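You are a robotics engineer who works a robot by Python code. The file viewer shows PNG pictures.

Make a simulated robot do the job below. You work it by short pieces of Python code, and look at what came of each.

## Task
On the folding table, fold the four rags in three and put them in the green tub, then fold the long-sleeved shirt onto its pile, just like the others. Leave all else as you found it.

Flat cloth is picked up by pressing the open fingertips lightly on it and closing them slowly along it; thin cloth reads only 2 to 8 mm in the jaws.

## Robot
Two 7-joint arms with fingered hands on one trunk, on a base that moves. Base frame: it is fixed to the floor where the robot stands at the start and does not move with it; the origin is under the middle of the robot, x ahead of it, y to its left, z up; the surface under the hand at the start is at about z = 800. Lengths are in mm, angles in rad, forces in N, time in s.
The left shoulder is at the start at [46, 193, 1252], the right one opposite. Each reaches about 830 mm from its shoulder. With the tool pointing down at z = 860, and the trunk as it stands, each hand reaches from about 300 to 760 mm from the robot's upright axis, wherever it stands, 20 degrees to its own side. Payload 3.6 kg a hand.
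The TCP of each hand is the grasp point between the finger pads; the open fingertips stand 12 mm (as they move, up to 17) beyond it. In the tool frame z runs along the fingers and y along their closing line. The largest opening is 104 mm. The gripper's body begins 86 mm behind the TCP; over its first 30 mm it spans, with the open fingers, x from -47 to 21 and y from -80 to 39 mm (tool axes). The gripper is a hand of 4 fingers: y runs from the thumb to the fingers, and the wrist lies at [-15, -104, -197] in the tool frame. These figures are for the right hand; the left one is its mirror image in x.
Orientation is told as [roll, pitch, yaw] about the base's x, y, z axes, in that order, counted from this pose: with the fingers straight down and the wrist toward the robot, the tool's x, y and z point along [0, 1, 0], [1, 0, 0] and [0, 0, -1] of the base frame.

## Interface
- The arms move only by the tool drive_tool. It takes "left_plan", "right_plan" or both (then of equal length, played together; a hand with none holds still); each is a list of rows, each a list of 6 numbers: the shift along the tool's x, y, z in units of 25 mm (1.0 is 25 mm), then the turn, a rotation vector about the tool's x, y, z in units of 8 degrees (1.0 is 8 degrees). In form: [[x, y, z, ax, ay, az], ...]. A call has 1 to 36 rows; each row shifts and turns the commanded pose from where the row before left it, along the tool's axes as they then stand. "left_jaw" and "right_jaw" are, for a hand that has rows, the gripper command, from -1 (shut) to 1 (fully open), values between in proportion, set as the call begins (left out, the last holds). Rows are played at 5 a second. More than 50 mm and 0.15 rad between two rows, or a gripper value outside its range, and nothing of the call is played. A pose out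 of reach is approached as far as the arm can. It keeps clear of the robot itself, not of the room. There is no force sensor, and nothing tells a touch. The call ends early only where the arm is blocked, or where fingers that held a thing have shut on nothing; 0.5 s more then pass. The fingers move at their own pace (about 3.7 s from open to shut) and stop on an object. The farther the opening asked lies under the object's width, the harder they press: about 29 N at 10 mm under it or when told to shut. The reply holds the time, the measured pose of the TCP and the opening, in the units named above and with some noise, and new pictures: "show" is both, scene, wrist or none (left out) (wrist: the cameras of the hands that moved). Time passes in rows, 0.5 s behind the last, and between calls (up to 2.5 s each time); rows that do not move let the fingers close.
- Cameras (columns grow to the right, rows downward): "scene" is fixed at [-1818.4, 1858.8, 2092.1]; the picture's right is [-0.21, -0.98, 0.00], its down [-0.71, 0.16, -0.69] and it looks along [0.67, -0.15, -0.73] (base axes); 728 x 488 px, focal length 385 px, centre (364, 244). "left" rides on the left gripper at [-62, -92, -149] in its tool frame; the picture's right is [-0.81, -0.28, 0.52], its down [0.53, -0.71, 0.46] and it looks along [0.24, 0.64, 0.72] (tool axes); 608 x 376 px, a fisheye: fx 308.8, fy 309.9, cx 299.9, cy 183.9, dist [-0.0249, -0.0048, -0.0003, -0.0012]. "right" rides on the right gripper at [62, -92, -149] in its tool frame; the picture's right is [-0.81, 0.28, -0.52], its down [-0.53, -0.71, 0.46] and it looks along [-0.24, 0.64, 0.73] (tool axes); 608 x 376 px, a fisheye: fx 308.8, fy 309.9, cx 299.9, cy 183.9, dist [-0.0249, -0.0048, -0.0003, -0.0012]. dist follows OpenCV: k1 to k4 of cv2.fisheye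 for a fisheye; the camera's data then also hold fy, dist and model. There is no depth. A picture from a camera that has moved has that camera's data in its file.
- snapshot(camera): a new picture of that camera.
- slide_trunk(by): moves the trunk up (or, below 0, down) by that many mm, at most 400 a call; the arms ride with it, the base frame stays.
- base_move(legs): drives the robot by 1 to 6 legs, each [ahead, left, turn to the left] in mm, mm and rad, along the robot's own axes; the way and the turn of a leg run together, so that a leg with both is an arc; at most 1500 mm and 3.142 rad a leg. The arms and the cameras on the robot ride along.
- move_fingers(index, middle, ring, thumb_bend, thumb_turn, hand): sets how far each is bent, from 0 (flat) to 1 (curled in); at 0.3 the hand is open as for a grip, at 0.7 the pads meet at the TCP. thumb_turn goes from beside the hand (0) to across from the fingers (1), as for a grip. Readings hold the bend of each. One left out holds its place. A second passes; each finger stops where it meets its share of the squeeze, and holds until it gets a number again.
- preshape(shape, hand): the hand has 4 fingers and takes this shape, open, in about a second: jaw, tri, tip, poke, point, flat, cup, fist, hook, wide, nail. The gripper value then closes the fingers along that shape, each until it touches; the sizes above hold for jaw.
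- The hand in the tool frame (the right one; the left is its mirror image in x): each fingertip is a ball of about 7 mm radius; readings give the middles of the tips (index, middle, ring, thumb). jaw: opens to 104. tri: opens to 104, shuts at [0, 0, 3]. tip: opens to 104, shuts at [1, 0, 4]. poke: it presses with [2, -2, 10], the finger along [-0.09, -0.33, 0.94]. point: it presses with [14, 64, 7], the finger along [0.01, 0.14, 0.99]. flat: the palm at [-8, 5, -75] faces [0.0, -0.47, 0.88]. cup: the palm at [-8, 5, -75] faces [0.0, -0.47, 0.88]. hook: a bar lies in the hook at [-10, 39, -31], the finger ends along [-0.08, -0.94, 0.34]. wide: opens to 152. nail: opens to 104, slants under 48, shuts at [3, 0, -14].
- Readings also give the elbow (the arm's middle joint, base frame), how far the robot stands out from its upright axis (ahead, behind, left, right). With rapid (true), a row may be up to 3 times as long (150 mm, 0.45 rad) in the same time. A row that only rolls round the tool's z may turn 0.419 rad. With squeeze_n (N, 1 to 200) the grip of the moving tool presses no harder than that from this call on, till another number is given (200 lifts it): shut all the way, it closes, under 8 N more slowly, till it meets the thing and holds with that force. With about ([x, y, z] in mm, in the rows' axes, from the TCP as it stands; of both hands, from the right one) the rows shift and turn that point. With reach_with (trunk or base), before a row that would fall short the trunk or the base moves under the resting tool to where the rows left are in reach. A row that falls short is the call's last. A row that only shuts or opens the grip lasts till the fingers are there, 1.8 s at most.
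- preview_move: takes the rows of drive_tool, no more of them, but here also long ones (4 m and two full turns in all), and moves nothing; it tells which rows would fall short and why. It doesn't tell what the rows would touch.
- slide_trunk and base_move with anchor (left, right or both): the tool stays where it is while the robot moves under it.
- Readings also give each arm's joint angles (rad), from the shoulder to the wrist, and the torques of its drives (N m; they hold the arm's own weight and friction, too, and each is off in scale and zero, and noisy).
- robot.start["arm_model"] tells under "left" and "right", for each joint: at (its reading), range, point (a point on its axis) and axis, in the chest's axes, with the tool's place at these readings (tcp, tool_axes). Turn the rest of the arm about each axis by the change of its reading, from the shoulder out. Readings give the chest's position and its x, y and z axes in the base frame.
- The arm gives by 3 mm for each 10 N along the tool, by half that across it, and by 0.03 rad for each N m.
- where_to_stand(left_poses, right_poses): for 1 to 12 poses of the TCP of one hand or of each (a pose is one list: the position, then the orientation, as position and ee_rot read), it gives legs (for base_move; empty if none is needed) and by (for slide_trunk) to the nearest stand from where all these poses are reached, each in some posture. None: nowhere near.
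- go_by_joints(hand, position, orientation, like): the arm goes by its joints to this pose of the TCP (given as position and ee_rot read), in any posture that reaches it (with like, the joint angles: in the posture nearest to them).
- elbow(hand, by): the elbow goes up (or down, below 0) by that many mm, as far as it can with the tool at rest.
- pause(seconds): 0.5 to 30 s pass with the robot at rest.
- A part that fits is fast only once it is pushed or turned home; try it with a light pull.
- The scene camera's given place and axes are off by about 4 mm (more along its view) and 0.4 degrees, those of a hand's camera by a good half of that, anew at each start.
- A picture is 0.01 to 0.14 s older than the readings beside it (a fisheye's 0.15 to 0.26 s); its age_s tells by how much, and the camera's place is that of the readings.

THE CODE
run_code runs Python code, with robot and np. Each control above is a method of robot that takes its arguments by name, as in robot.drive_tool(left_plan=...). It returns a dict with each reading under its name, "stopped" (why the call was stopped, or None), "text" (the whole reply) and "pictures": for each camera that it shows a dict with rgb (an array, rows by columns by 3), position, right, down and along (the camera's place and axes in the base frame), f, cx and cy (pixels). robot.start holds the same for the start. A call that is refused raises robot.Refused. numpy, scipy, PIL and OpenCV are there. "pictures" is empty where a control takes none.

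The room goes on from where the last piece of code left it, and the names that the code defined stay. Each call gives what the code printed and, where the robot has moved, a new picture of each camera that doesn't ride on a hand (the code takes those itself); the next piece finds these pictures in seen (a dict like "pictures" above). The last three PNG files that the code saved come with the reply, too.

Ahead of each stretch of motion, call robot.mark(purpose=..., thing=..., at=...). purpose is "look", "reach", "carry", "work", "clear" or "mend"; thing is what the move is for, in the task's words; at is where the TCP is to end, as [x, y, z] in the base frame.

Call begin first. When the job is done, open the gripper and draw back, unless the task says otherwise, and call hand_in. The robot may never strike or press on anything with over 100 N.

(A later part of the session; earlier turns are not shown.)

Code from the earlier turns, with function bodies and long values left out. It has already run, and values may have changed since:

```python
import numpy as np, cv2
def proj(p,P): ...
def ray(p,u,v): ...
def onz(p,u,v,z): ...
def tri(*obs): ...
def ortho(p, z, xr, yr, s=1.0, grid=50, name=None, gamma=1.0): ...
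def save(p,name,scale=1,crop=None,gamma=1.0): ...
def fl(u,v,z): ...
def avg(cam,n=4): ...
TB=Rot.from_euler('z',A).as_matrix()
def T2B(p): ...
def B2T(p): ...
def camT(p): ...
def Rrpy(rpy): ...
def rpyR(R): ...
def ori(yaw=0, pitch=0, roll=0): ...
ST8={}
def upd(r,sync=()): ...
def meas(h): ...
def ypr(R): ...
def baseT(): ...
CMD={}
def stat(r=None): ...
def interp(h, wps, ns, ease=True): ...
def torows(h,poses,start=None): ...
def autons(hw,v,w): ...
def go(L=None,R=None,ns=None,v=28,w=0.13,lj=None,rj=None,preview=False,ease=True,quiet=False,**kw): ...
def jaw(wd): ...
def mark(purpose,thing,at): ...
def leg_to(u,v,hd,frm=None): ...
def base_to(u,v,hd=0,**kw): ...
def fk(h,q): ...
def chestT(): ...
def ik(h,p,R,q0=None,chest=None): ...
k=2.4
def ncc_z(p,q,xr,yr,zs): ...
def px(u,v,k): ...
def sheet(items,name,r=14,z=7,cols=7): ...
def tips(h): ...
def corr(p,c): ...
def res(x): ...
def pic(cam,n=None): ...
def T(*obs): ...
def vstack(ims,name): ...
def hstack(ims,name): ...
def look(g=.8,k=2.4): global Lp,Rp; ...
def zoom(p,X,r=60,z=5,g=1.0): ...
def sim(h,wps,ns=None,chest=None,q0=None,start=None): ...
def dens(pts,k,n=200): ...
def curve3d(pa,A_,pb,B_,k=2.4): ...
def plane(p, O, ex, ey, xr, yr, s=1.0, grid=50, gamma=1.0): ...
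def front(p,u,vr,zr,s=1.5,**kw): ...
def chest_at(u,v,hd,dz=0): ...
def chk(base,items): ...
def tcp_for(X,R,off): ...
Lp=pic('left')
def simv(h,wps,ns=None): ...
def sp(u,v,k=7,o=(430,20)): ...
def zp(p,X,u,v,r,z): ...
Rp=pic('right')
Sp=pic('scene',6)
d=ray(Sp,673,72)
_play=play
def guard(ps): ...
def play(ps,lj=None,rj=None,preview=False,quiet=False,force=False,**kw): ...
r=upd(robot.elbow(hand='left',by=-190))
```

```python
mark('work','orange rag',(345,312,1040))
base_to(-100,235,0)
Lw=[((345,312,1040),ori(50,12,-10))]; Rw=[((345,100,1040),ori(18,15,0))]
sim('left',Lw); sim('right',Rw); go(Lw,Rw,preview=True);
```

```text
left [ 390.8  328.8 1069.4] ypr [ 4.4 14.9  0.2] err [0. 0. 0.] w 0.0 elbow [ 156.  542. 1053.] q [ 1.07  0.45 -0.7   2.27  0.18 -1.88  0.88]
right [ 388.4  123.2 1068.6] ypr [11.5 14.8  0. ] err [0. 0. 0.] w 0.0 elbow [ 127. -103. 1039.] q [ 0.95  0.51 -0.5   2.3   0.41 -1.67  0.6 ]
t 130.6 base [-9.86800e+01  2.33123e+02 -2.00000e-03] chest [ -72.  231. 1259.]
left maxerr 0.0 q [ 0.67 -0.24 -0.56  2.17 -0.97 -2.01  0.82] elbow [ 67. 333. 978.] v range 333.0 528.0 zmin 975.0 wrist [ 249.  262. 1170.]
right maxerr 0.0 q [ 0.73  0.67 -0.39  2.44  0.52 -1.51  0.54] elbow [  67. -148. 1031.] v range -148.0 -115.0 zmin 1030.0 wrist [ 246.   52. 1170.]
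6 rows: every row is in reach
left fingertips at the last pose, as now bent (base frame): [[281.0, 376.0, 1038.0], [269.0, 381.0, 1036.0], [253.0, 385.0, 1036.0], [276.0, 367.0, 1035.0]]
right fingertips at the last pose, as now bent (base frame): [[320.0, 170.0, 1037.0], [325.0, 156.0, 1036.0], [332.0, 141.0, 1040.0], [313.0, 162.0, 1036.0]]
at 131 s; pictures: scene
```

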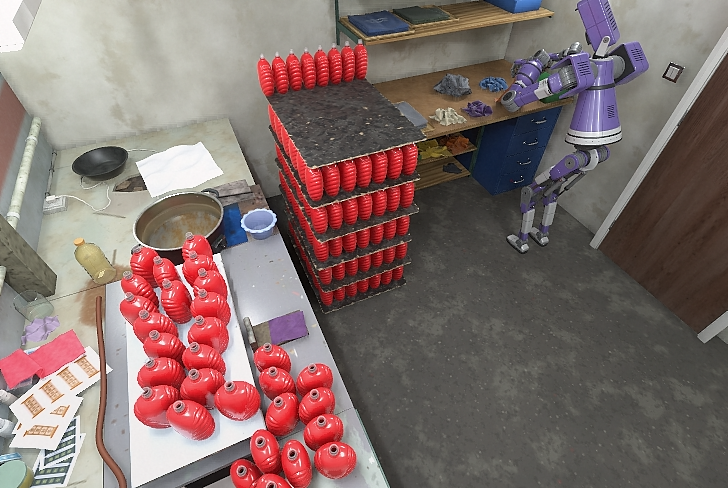

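```python
Lw=[((340,312,1040),ori(48,18,-10))]; Rw=[((340,103,1040),ori(18,12,0))]
r=go(Lw,Rw,ns=[7])
look(); Sp=pic('scene',6); zoom(Sp,np.array([345,200,880.]),r=45,z=10).save('s.png')
```

```text
left [ 339.4  312.9 1040.3] ypr [ 48.1  18.1 -10.1] err [-0.6  0.9  0.3] w 0.0 elbow [ 248.  491. 1299.] q [ 2.1   0.3  -1.97  2.2   0.98 -2.01  2.73]
right [ 338.4  103.4 1039.7] ypr [18.  11.9  0.2] err [-1.6  0.4 -0.3] w 0.0 elbow [  77. -142. 1032.] q [ 0.77  0.65 -0.4   2.43  0.55 -1.59  0.55]
t 133.4 base [-9.89940e+01  2.33084e+02 -2.00000e-03] chest [ -73.  231. 1259.]
at 134 s; pictures: scene, l.png, r.png, s.png
```

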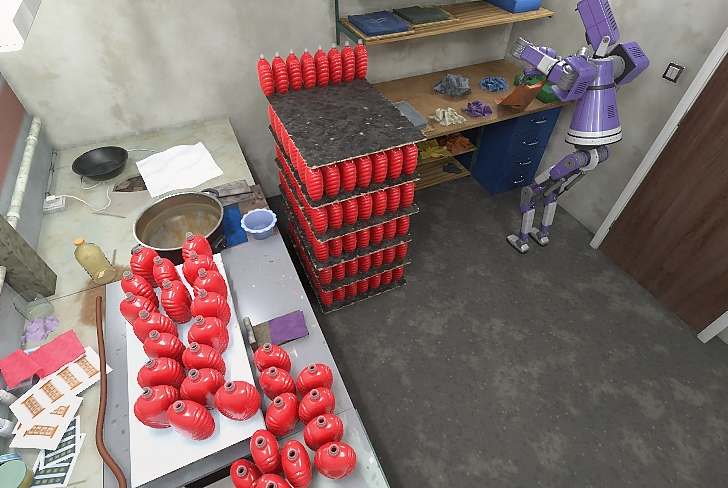

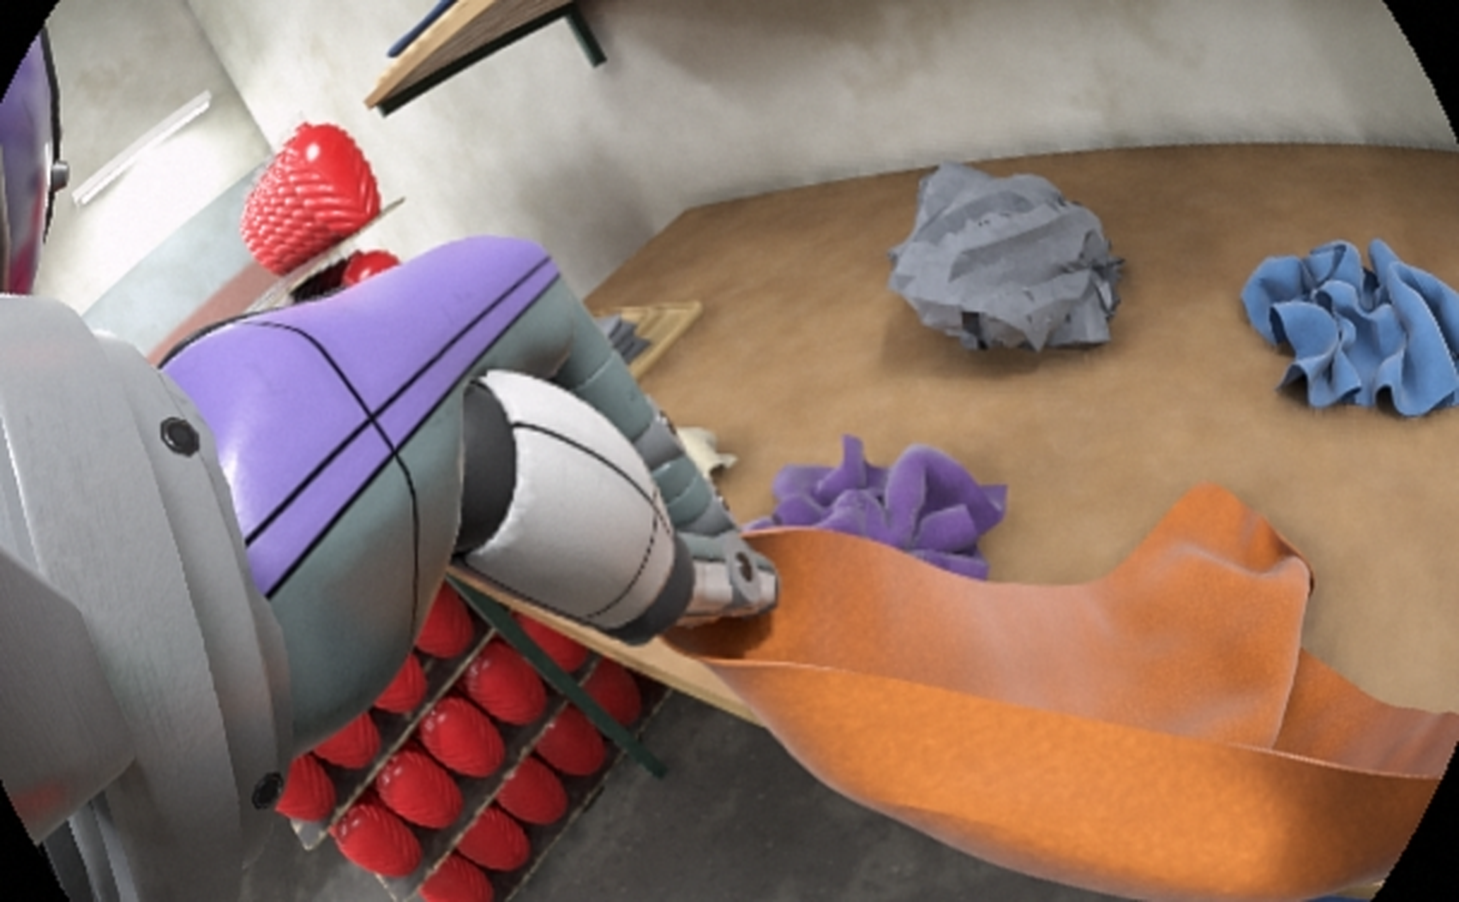

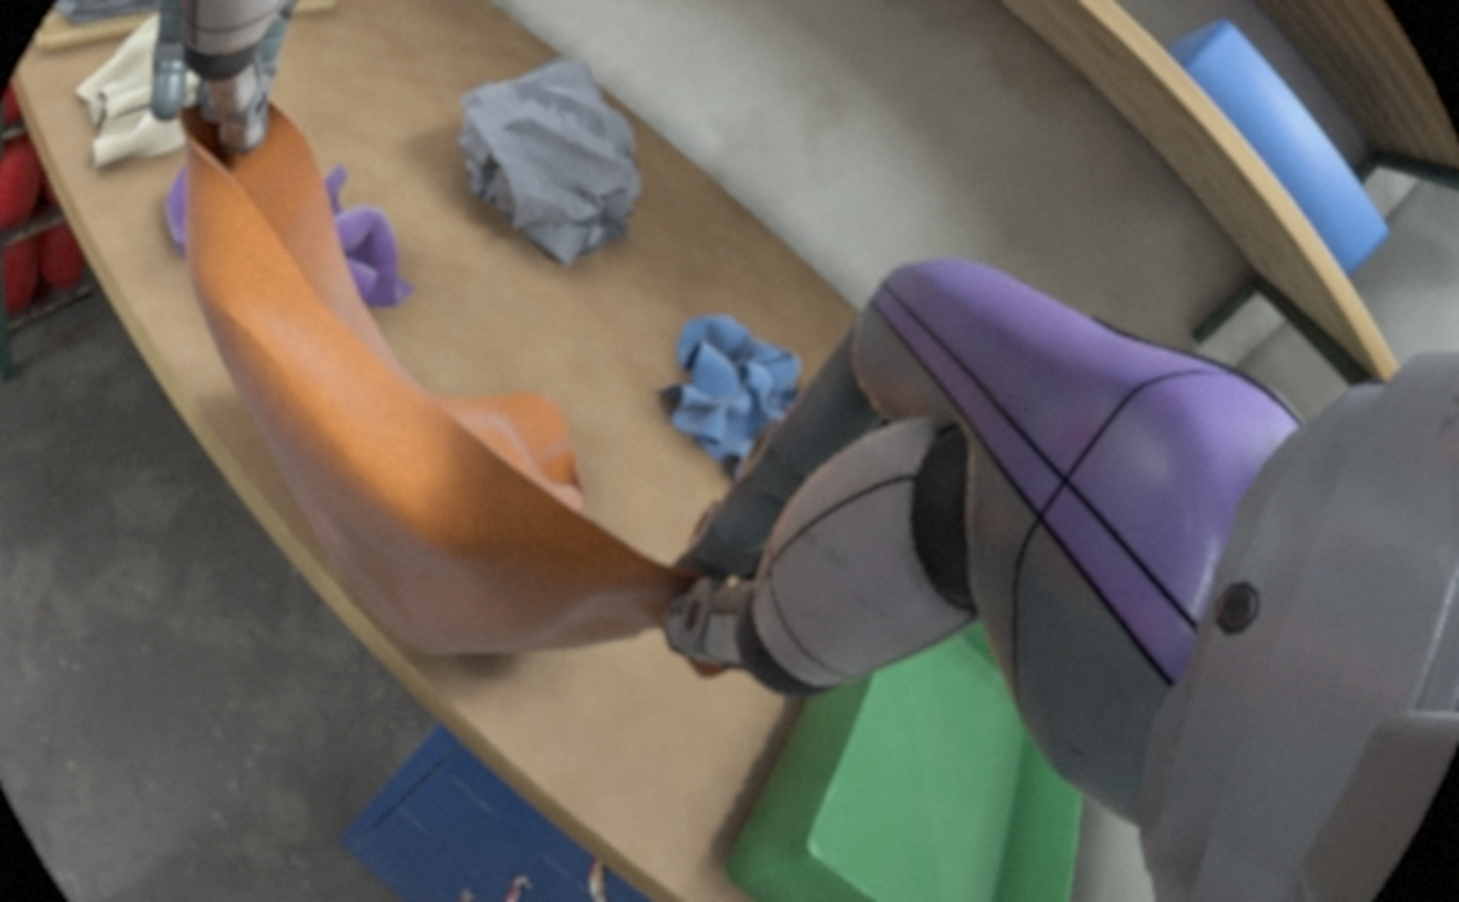

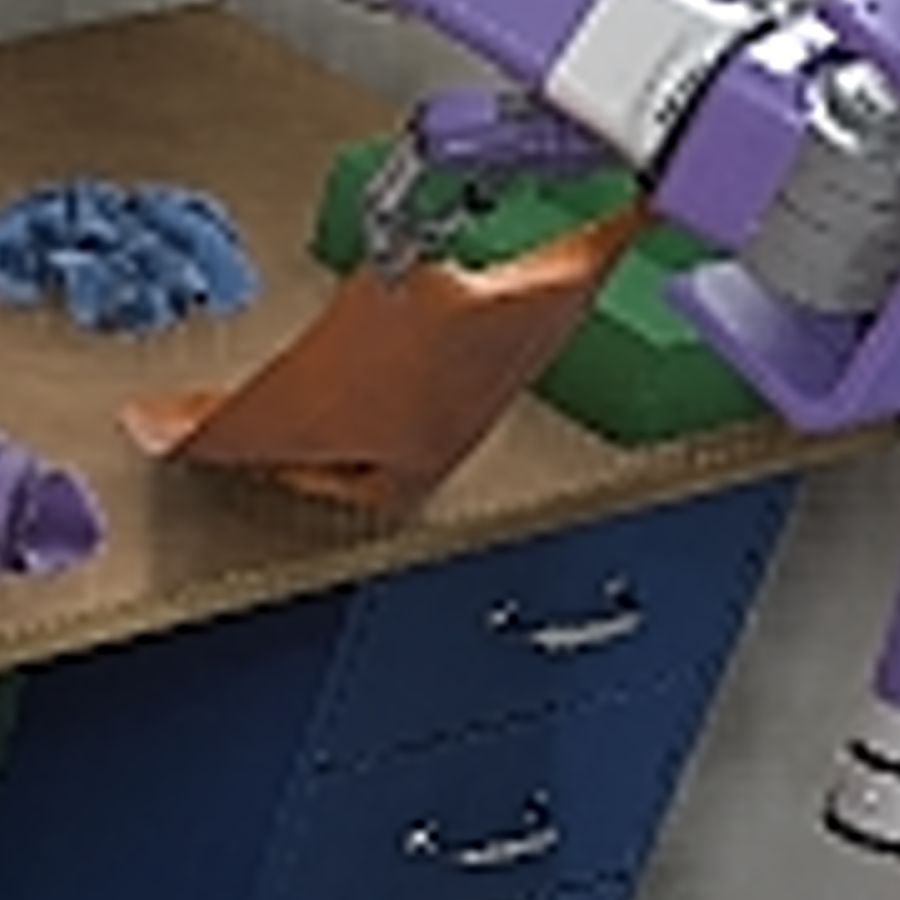

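```python
Lw=[((350,345,975),ori(30,15,-25)),((375,365,905),ori(15,10,-50))]
Rw=[((380,190,1095),ori(15,15,0)),((410,280,1120),ori(10,20,0))]
ns=[5,5]; sim('left',Lw,ns); sim('right',Rw,ns); go(Lw,Rw,ns=ns,preview=True)
mark('mend','orange rag',(375,365,905))
r=go(Lw,Rw,ns=ns)
look()
```

```text
left maxerr 0.0 q [ 1.52  1.08 -2.01  2.   -0.71 -0.61  3.  ] elbow [  98.  687. 1176.] v range 508.0 687.0 zmin 1176.0 wrist [260. 466. 978.]
right maxerr 0.0 q [ 1.23  0.1  -0.82  2.04  0.1  -1.8   0.76] elbow [ 202.   29. 1073.] v range -135.0 29.0 zmin 1031.0 wrist [ 295.  245. 1240.]
10 rows: every row is in reach
left fingertips at the last pose, as now bent (base frame): [[301.0, 429.0, 905.0], [296.0, 437.0, 895.0], [289.0, 448.0, 885.0], [293.0, 424.0, 905.0]]
right fingertips at the last pose, as now bent (base frame): [[349.0, 359.0, 1118.0], [352.0, 344.0, 1117.0], [356.0, 329.0, 1120.0], [341.0, 352.0, 1115.0]]
left [373.9 365.1 908.8] ypr [ 14.7  10.2 -50.1] err [-1.1  0.1  3.8] w 0.0 elbow [  87.  690. 1168.] q [ 1.43  1.11 -1.9   2.01 -0.68 -0.58  2.93]
right [ 407.9  282.1 1115.4] ypr [10.4 19.8 -0.6] err [-2.1  2.1 -4.6] w 0.0 elbow [ 216.    6. 1098.] q [ 1.34  0.18 -0.94  2.04  0.2  -1.78  0.91]
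t 136.3 base [-9.89740e+01  2.33182e+02 -2.00000e-03] chest [ -73.  231. 1259.]
at 136 s; pictures: scene, l.png, r.png
```

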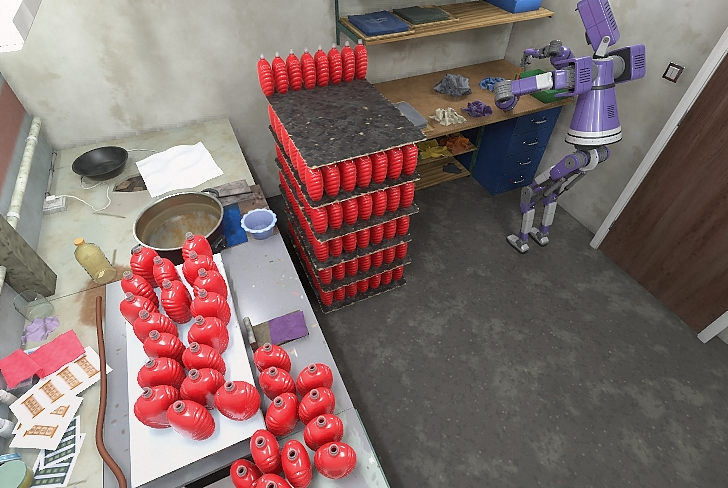

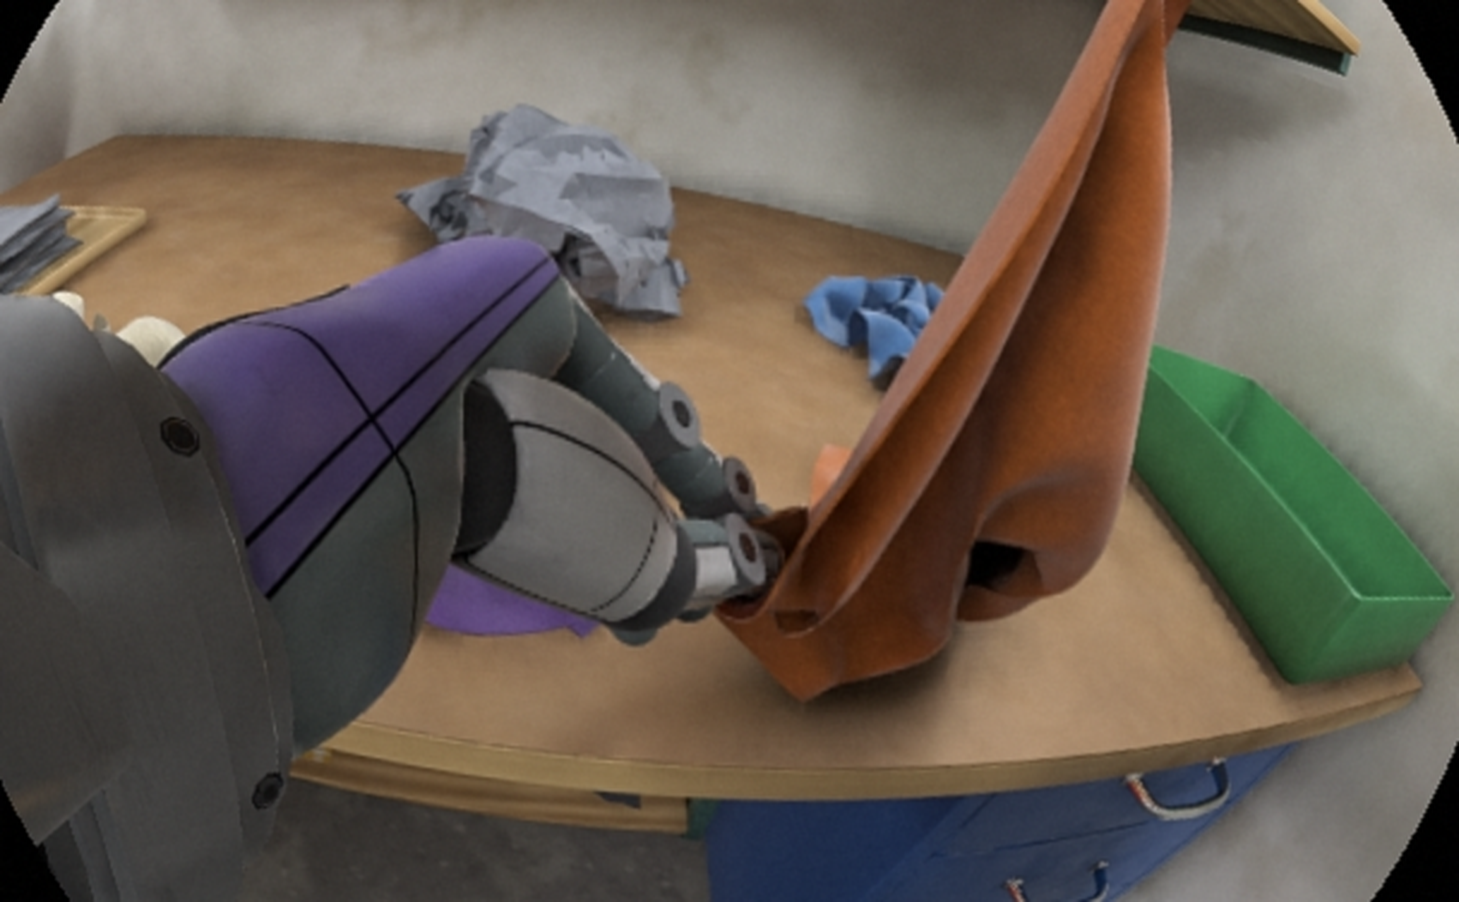

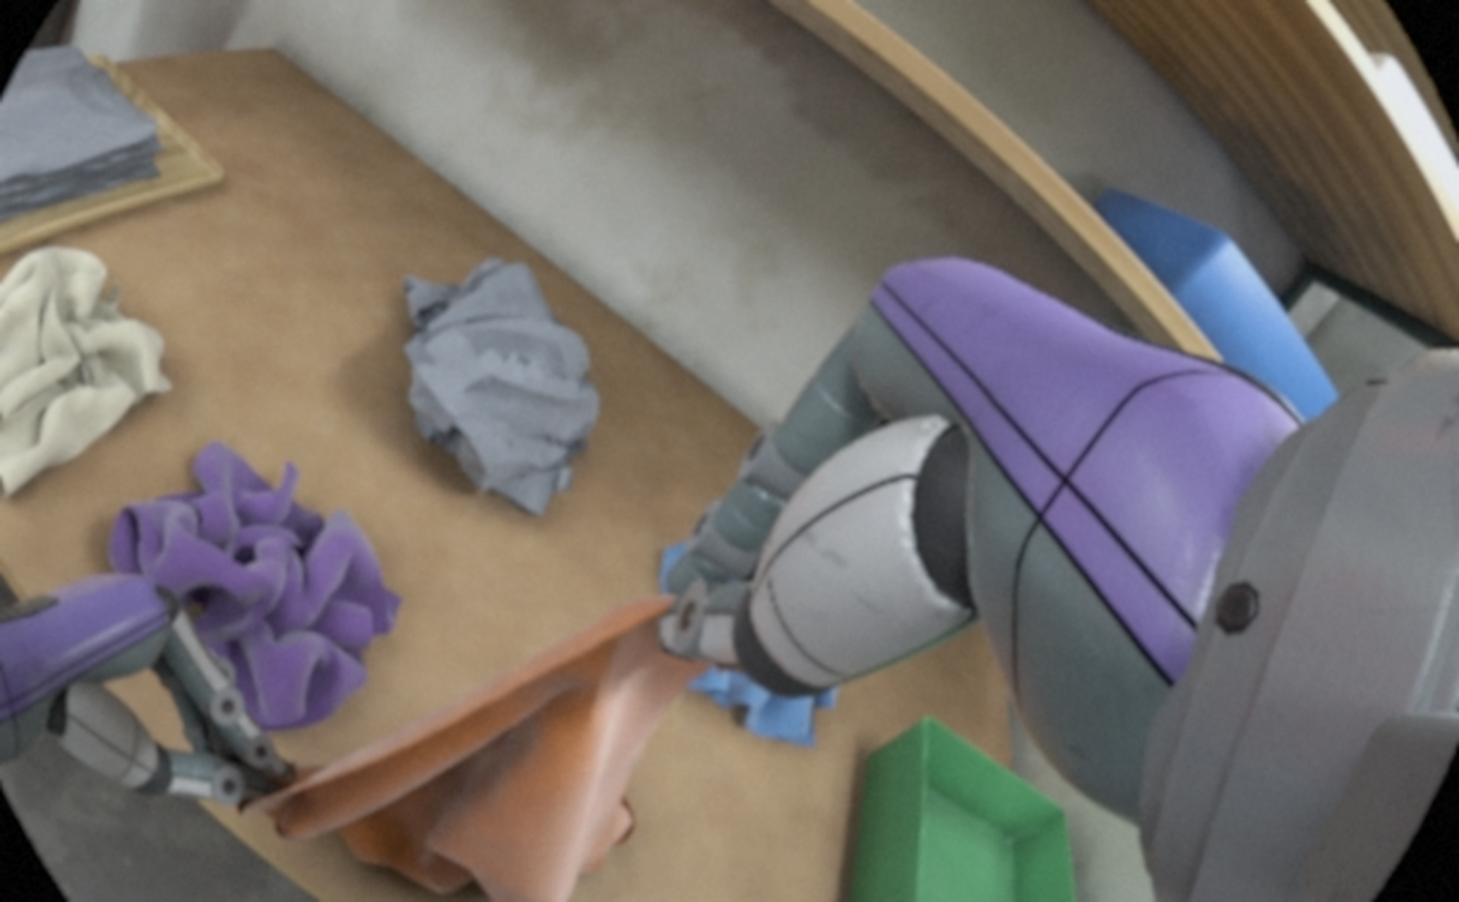

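```python
r=go([((377,360,915),),((370,375,915),),((355,420,925),ori(5,5,-55))],ns=[2,3,4],lj=jaw(50))
r=upd(robot.pause(seconds=1.0))
look(); Sp=pic('scene',6); zoom(Sp,np.array([420,300,900.]),r=35,z=12).save('s.png')
```

```text
left [354.6 420.7 925. ] ypr [  5.1   5.1 -54.8] err [-0.4  0.7 -0. ] w 50.0 elbow [-1.000e+00  7.110e+02  1.139e+03] q [ 0.63  1.24 -0.87  1.89 -0.89  0.08  3.  ]
right [ 408.7  280.2 1120. ] ypr [10.2 20.  -0.2] err [-1.3  0.2 -0. ] w 0.0 elbow [ 217.    5. 1099.] q [ 1.34  0.18 -0.93  2.05  0.21 -1.78  0.9 ]
t 139.3 base [-9.89740e+01  2.33182e+02 -2.00000e-03] chest [ -73.  231. 1259.]
at 140 s; pictures: scene, l.png, r.png, s.png
```

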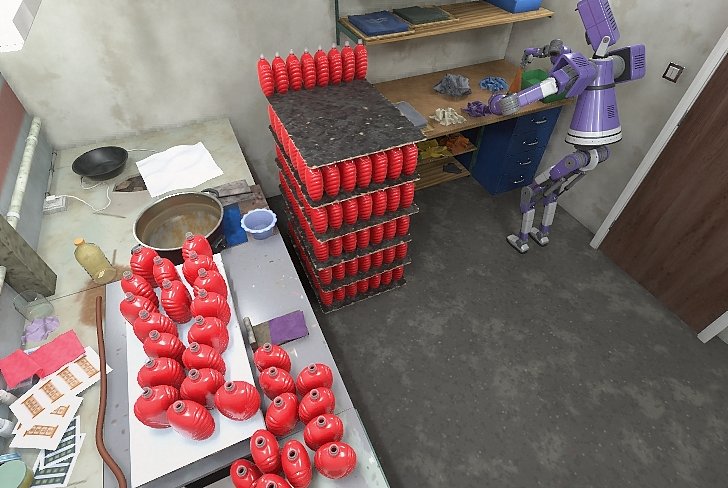

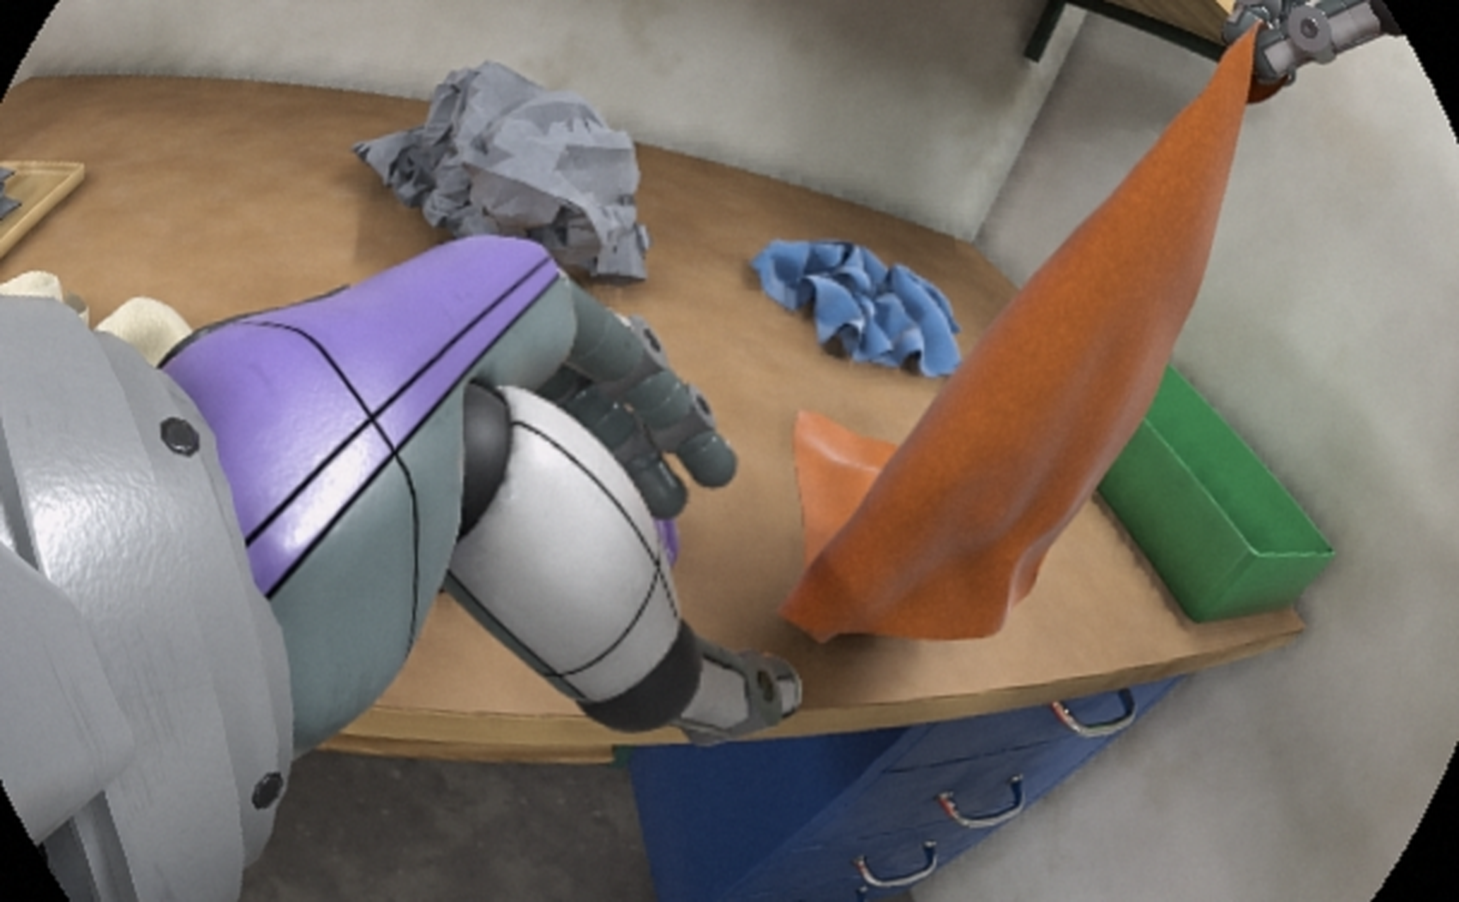

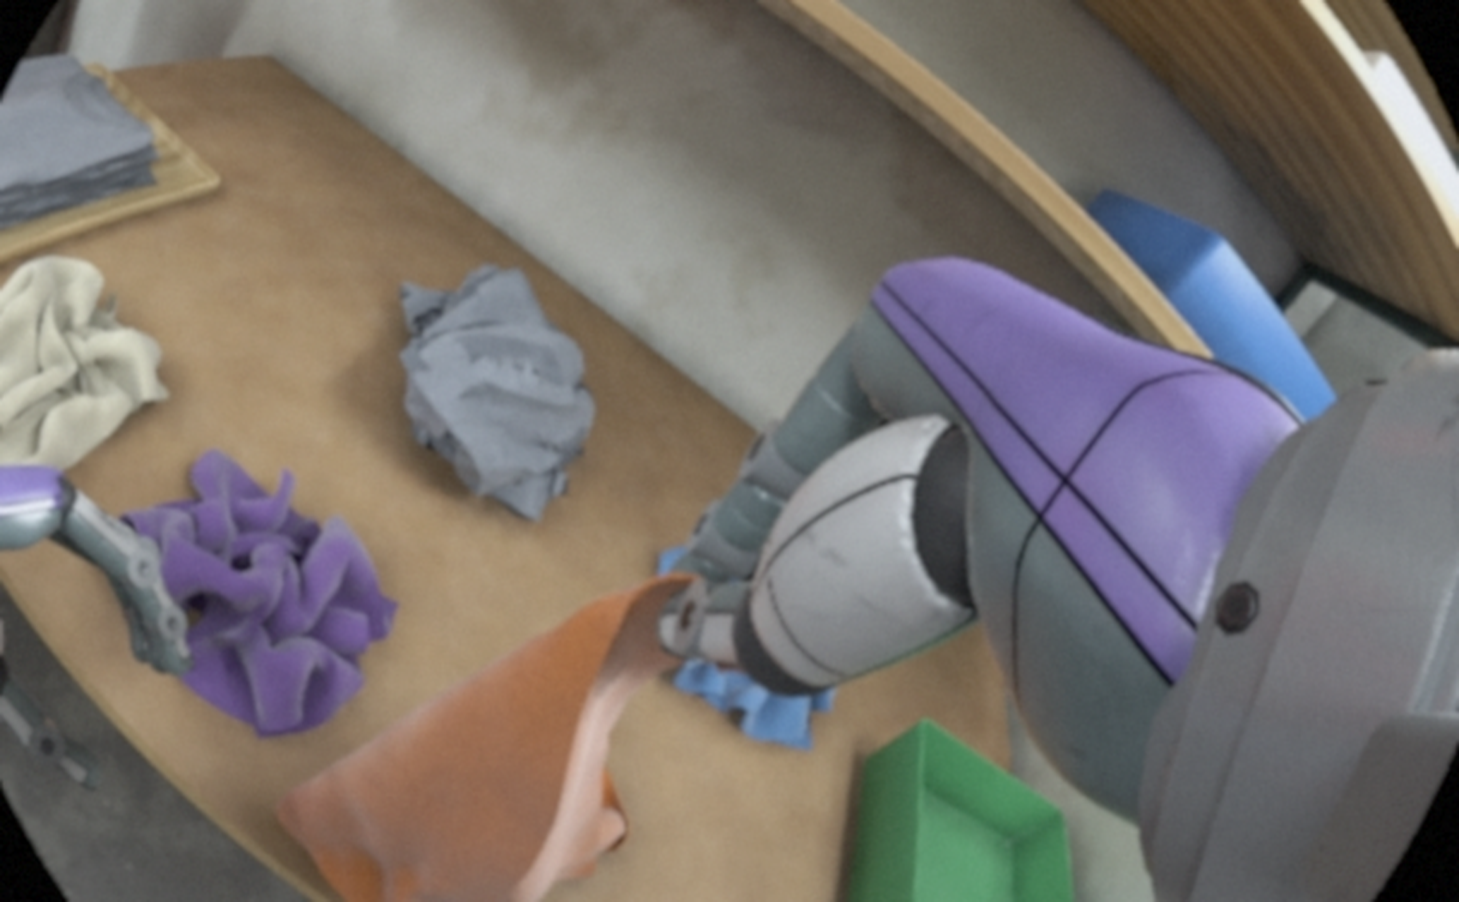

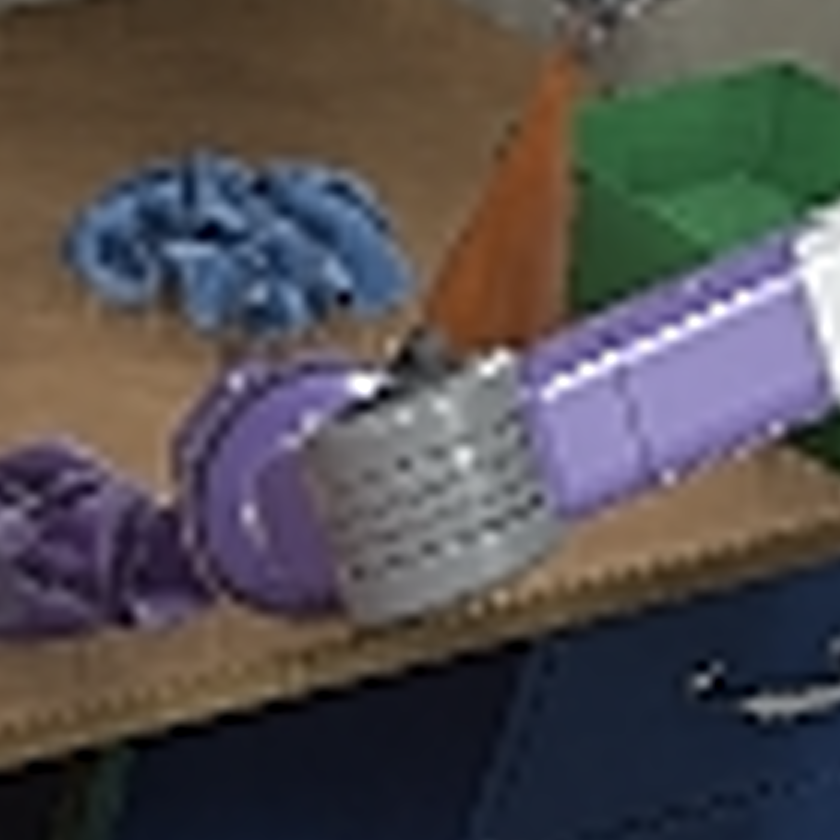

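```python
print('B',T((Lp,778,610,k),(Rp,275,808,k)))
print('next',T((Lp,822,642,k),(Rp,335,900,k)))
print('edge',T((Lp,805,570,k),(Rp,330,765,k)))
mark('reach','orange rag',(355,420,925))
r=upd(robot.elbow(hand='left',by=-150)); stat(r)
```

```text
B (array([396.6, 354.7, 850.2]), [5.5, 5.5])
next (array([394.9, 309. , 815.6]), [17.2, 17.2])
edge (array([426.8, 340.3, 854.2]), [5.1, 5.1])
left [354.8 420.5 925.2] ypr [  5.1   5.1 -54.8] err [-0.2  0.5  0.2] w 50.0 elbow [   0.  711. 1139.] q [ 0.63  1.24 -0.87  1.89 -0.89  0.08  3.  ]
right [ 408.6  280.3 1120.1] ypr [10.2 20.  -0.2] err [-1.4  0.3  0.1] w 0.0 elbow [ 217.    5. 1099.] q [ 1.34  0.18 -0.93  2.05  0.21 -1.78  0.9 ]
t 140.8 base [-9.89740e+01  2.33182e+02 -2.00000e-03] chest [ -73.  231. 1259.]
at 141 s; pictures: scene
```

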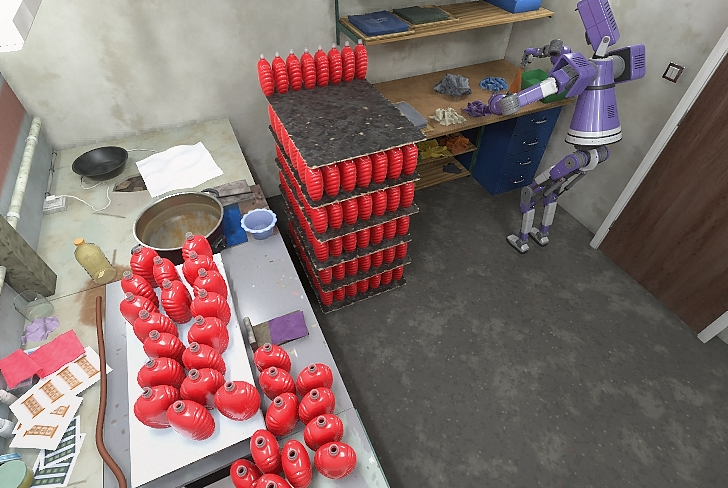

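```python
def jpath(h,q1,n=10):
    q0=np.array(ST8[h+'_joint angles']); c,C=chestT()
    for s in np.linspace(0,1,n+1):
        p,R,pts,_=fk(h,q0+(q1-q0)*s); print(round(s,1),(C@p+c).round(),ypr(C@R),(C@pts[3]+c).round())
def gbj(h,p,R,like):
    r=upd(robot.go_by_joints(hand=h,position=[float(x) for x in T2B(p)],orientation=[float(x) for x in rpyR(TB@R)],like=[float(x) for x in like]))
    CMD[h]=(np.array(p,float),R) if not r['stopped'] else meas(h); stat(r); return r
RB=ori(5,0,-48); pre=np.array([390,400,900.])
q1,e,pts=ik('left',pre,RB,[0.5,0.5,-0.4,1.8,1.0,-0.8,0.4]); print(q1.round(2),e,pts[3].round())
jpath('left',q1)
print(); simv('left',[((360,430,930),ori(-5,0,-20)),(pre,ori(-10,0,-30))])
```

```text
[ 0.4   0.65 -0.17  1.8   1.15 -0.81  0.49] 0.0005790431724655278 [ -10.  609. 1003.]
0.0 [355. 421. 925.] [  5.2   5.1 -54.7] [  -0.  711. 1139.]
0.1 [385. 420. 944.] [  9.8  11.2 -56.5] [   3.  704. 1124.]
0.2 [412. 426. 956.] [ 15.2  15.1 -57.1] [   5.  696. 1109.]
0.3 [432. 436. 960.] [ 20.3  17.  -56.4] [   6.  687. 1094.]
0.4 [446. 446. 955.] [ 24.2  16.8 -54.4] [   6.  678. 1079.]
0.5 [452. 454. 944.] [ 26.2  14.9 -51.5] [   5.  668. 1065.]
0.6 [451. 456. 929.] [ 26.2  11.7 -48.3] [   4.  657. 1051.]
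0.7 [442. 451. 914.] [ 23.9   7.8 -45.6] [1.000e+00 6.460e+02 1.038e+03]
0.8 [428. 438. 902.] [ 19.4   3.8 -44.4] [  -2.  634. 1026.]
0.9 [410. 421. 897.] [ 13.    0.8 -45.2] [  -5.  621. 1014.]
1.0 [390. 400. 900.] [  5.  -0. -48.] [ -10.  609. 1003.]

0 [355. 421. 926.] [  2.8   4.5 -47.9] 0.0 [ 1.33  1.31 -1.64  1.94 -0.69 -0.04  2.89] [  36.  717. 1191.]
2 [357. 426. 928.] [ -1.4   2.7 -33.9] 0.0 [ 2.2   1.14 -2.57  2.01 -0.24 -0.19  2.55] [  91.  701. 1270.]
4 [360. 430. 930.] [ -5.  -0. -20.] 0.0 [ 2.29  1.05 -2.57  2.05  0.51 -0.37  1.77] [ 111.  687. 1292.]
6 [390. 400. 900.] [-10.  -0. -30.] 0.0 [ 2.04  0.96 -2.41  1.79  0.49 -0.07  1.8 ] [ 142.  667. 1257.]
at 141 s; pictures: none, as the robot has not moved
```

```python
Lprev=Lp
mark('reach','orange rag',(390,400,903))
gbj('left',(390,400,903),RB,q1)
look()
```

```text
left [389.8 399.7 903.3] ypr [  5.2  -0.3 -47.9] err [-0.2 -0.3  0.3] w 50.0 elbow [ -10.  610. 1005.] q [ 0.4   0.66 -0.18  1.81  1.14 -0.81  0.51]
right [ 408.5  280.4 1120.2] ypr [10.2 20.  -0.2] err [-1.5  0.4  0.2] w 0.0 elbow [ 217.    5. 1099.] q [ 1.34  0.18 -0.93  2.05  0.21 -1.78  0.9 ]
t 144.1 base [-9.89740e+01  2.33182e+02 -2.00000e-03] chest [ -73.  231. 1259.]
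at 144 s; pictures: scene, l.png, r.png
```

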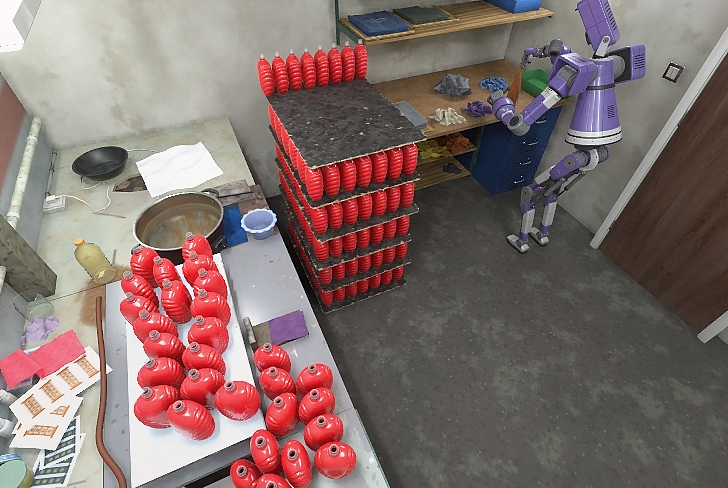

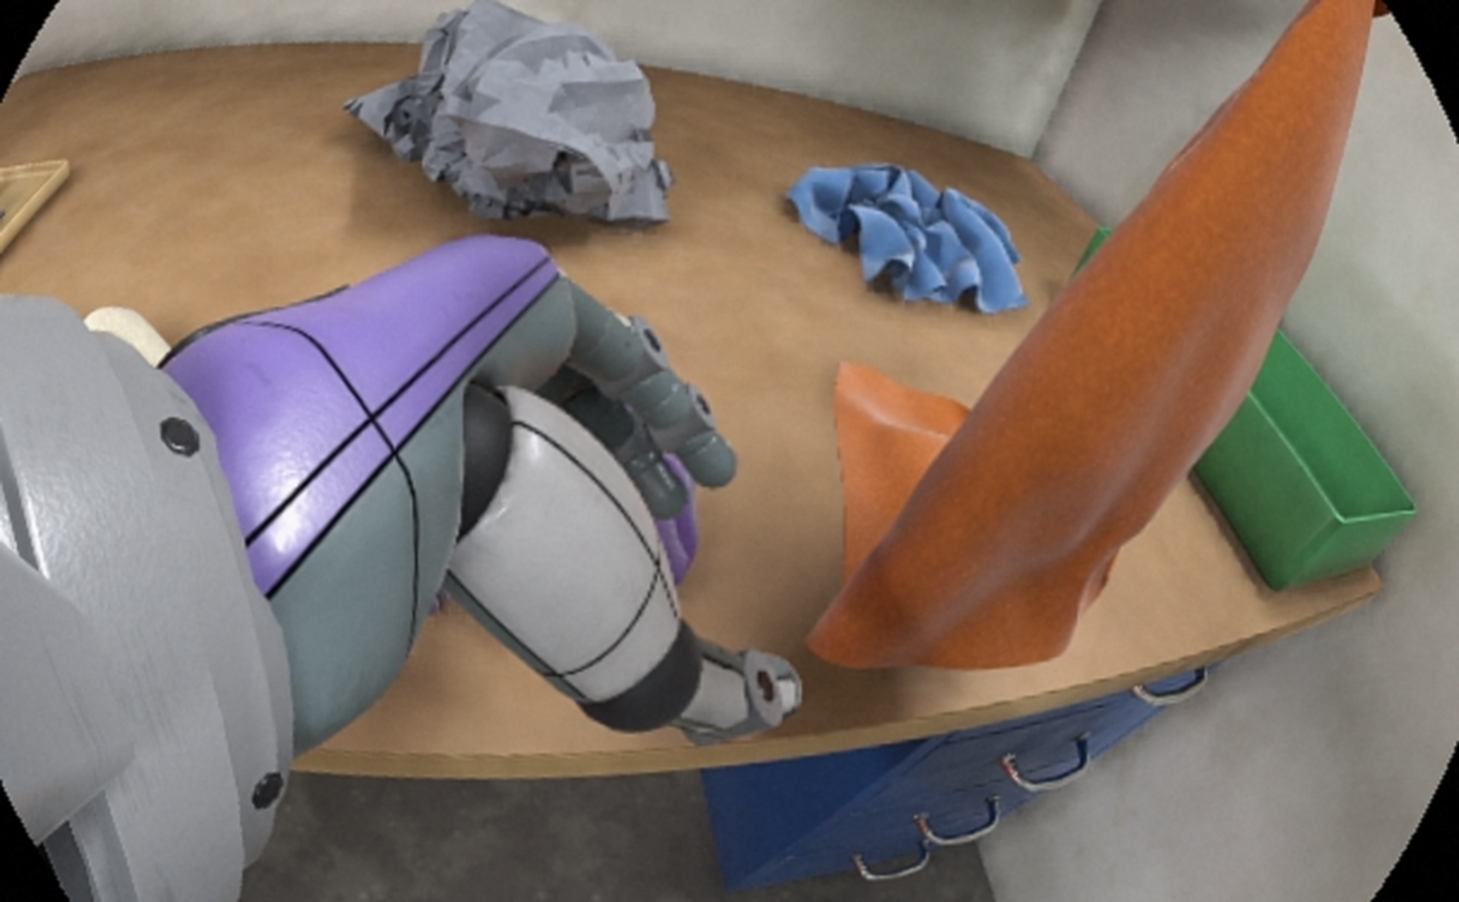

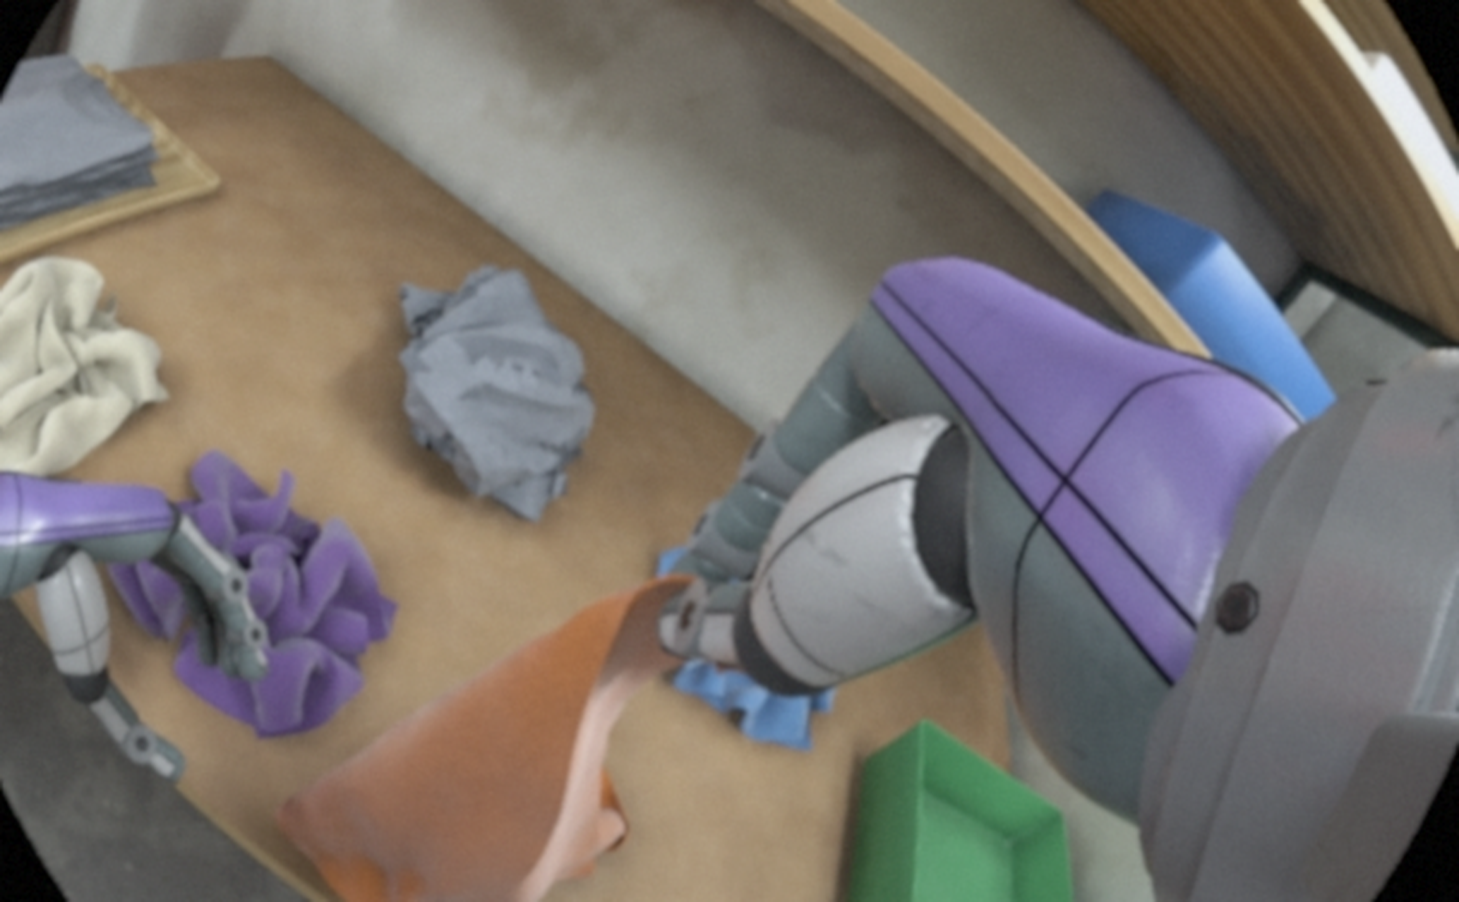

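```python
Sp=pic('scene',8); X=np.array([410,330,900.])
print(T((Lp,807,640,k),(Rp,275,810,k)))
hstack([zoom(Lp,X,r=90,z=4,g=.7),zoom(Rp,X,r=90,z=4,g=.8)],'a.png'); zoom(Sp,X,r=30,z=12).save('s.png')
```

```text
(array([394.3, 352.5, 848.8]), [3.2, 3.2])
at 144 s; pictures: a.png, s.png
```

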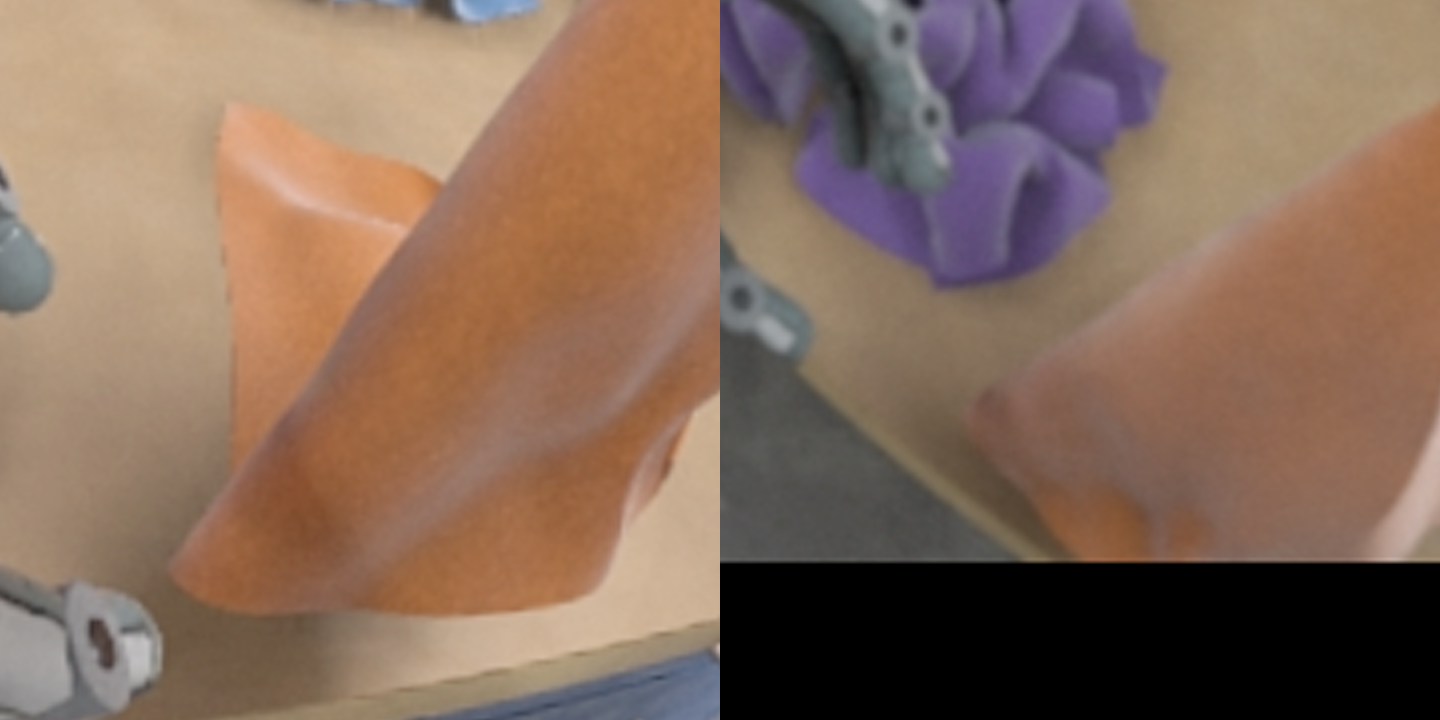

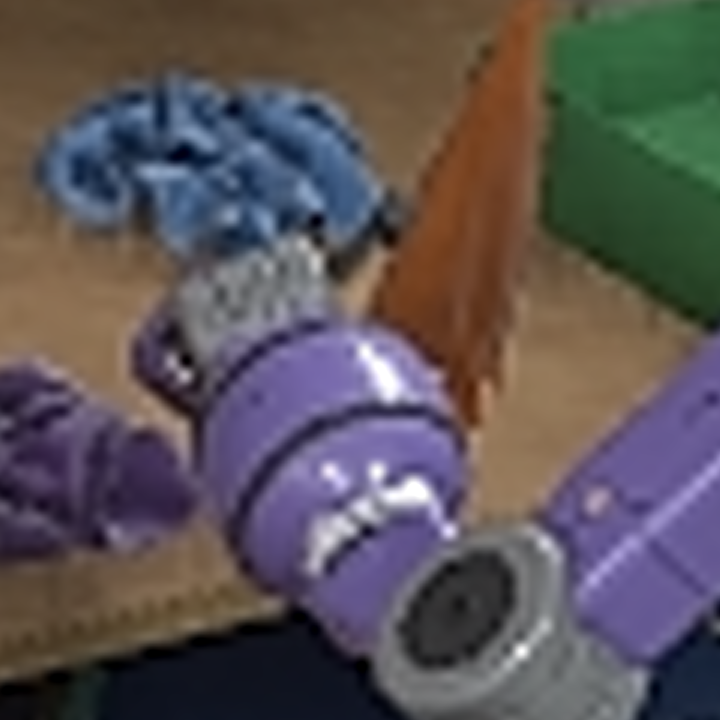

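```python
Rw=[((415,275,1135),ori(80,15,0))]
sim('right',Rw)
mark('mend','orange rag',(415,275,1135))
r=go([((410,440,915),ori(-15,0,-45))],Rw)
r=upd(robot.pause(seconds=0.8))
look()
```

```text
right maxerr 0.0 q [ 1.43  0.3  -0.67  1.56  1.42 -1.42 -0.44] elbow [ 226.  -37. 1135.] v range -55.0 -10.0 zmin 1099.0 wrist [ 411.  165. 1265.]
left [410.2 439.9 914.6] ypr [-15.2   0.2 -45.2] err [ 0.2 -0.1 -0.4] w 50.0 elbow [  59.  618. 1035.] q [ 0.7   0.7  -0.24  1.43  1.56 -1.12 -0.06]
right [ 414.5  275.  1134.7] ypr [80.1 14.9 -0.1] err [-0.5 -0.  -0.3] w 0.0 elbow [ 227.  -47. 1144.] q [ 1.47  0.34 -0.73  1.56  1.47 -1.37 -0.43]
t 147.5 base [-9.89740e+01  2.33182e+02 -2.00000e-03] chest [ -73.  231. 1259.]
at 148 s; pictures: scene, l.png, r.png
```

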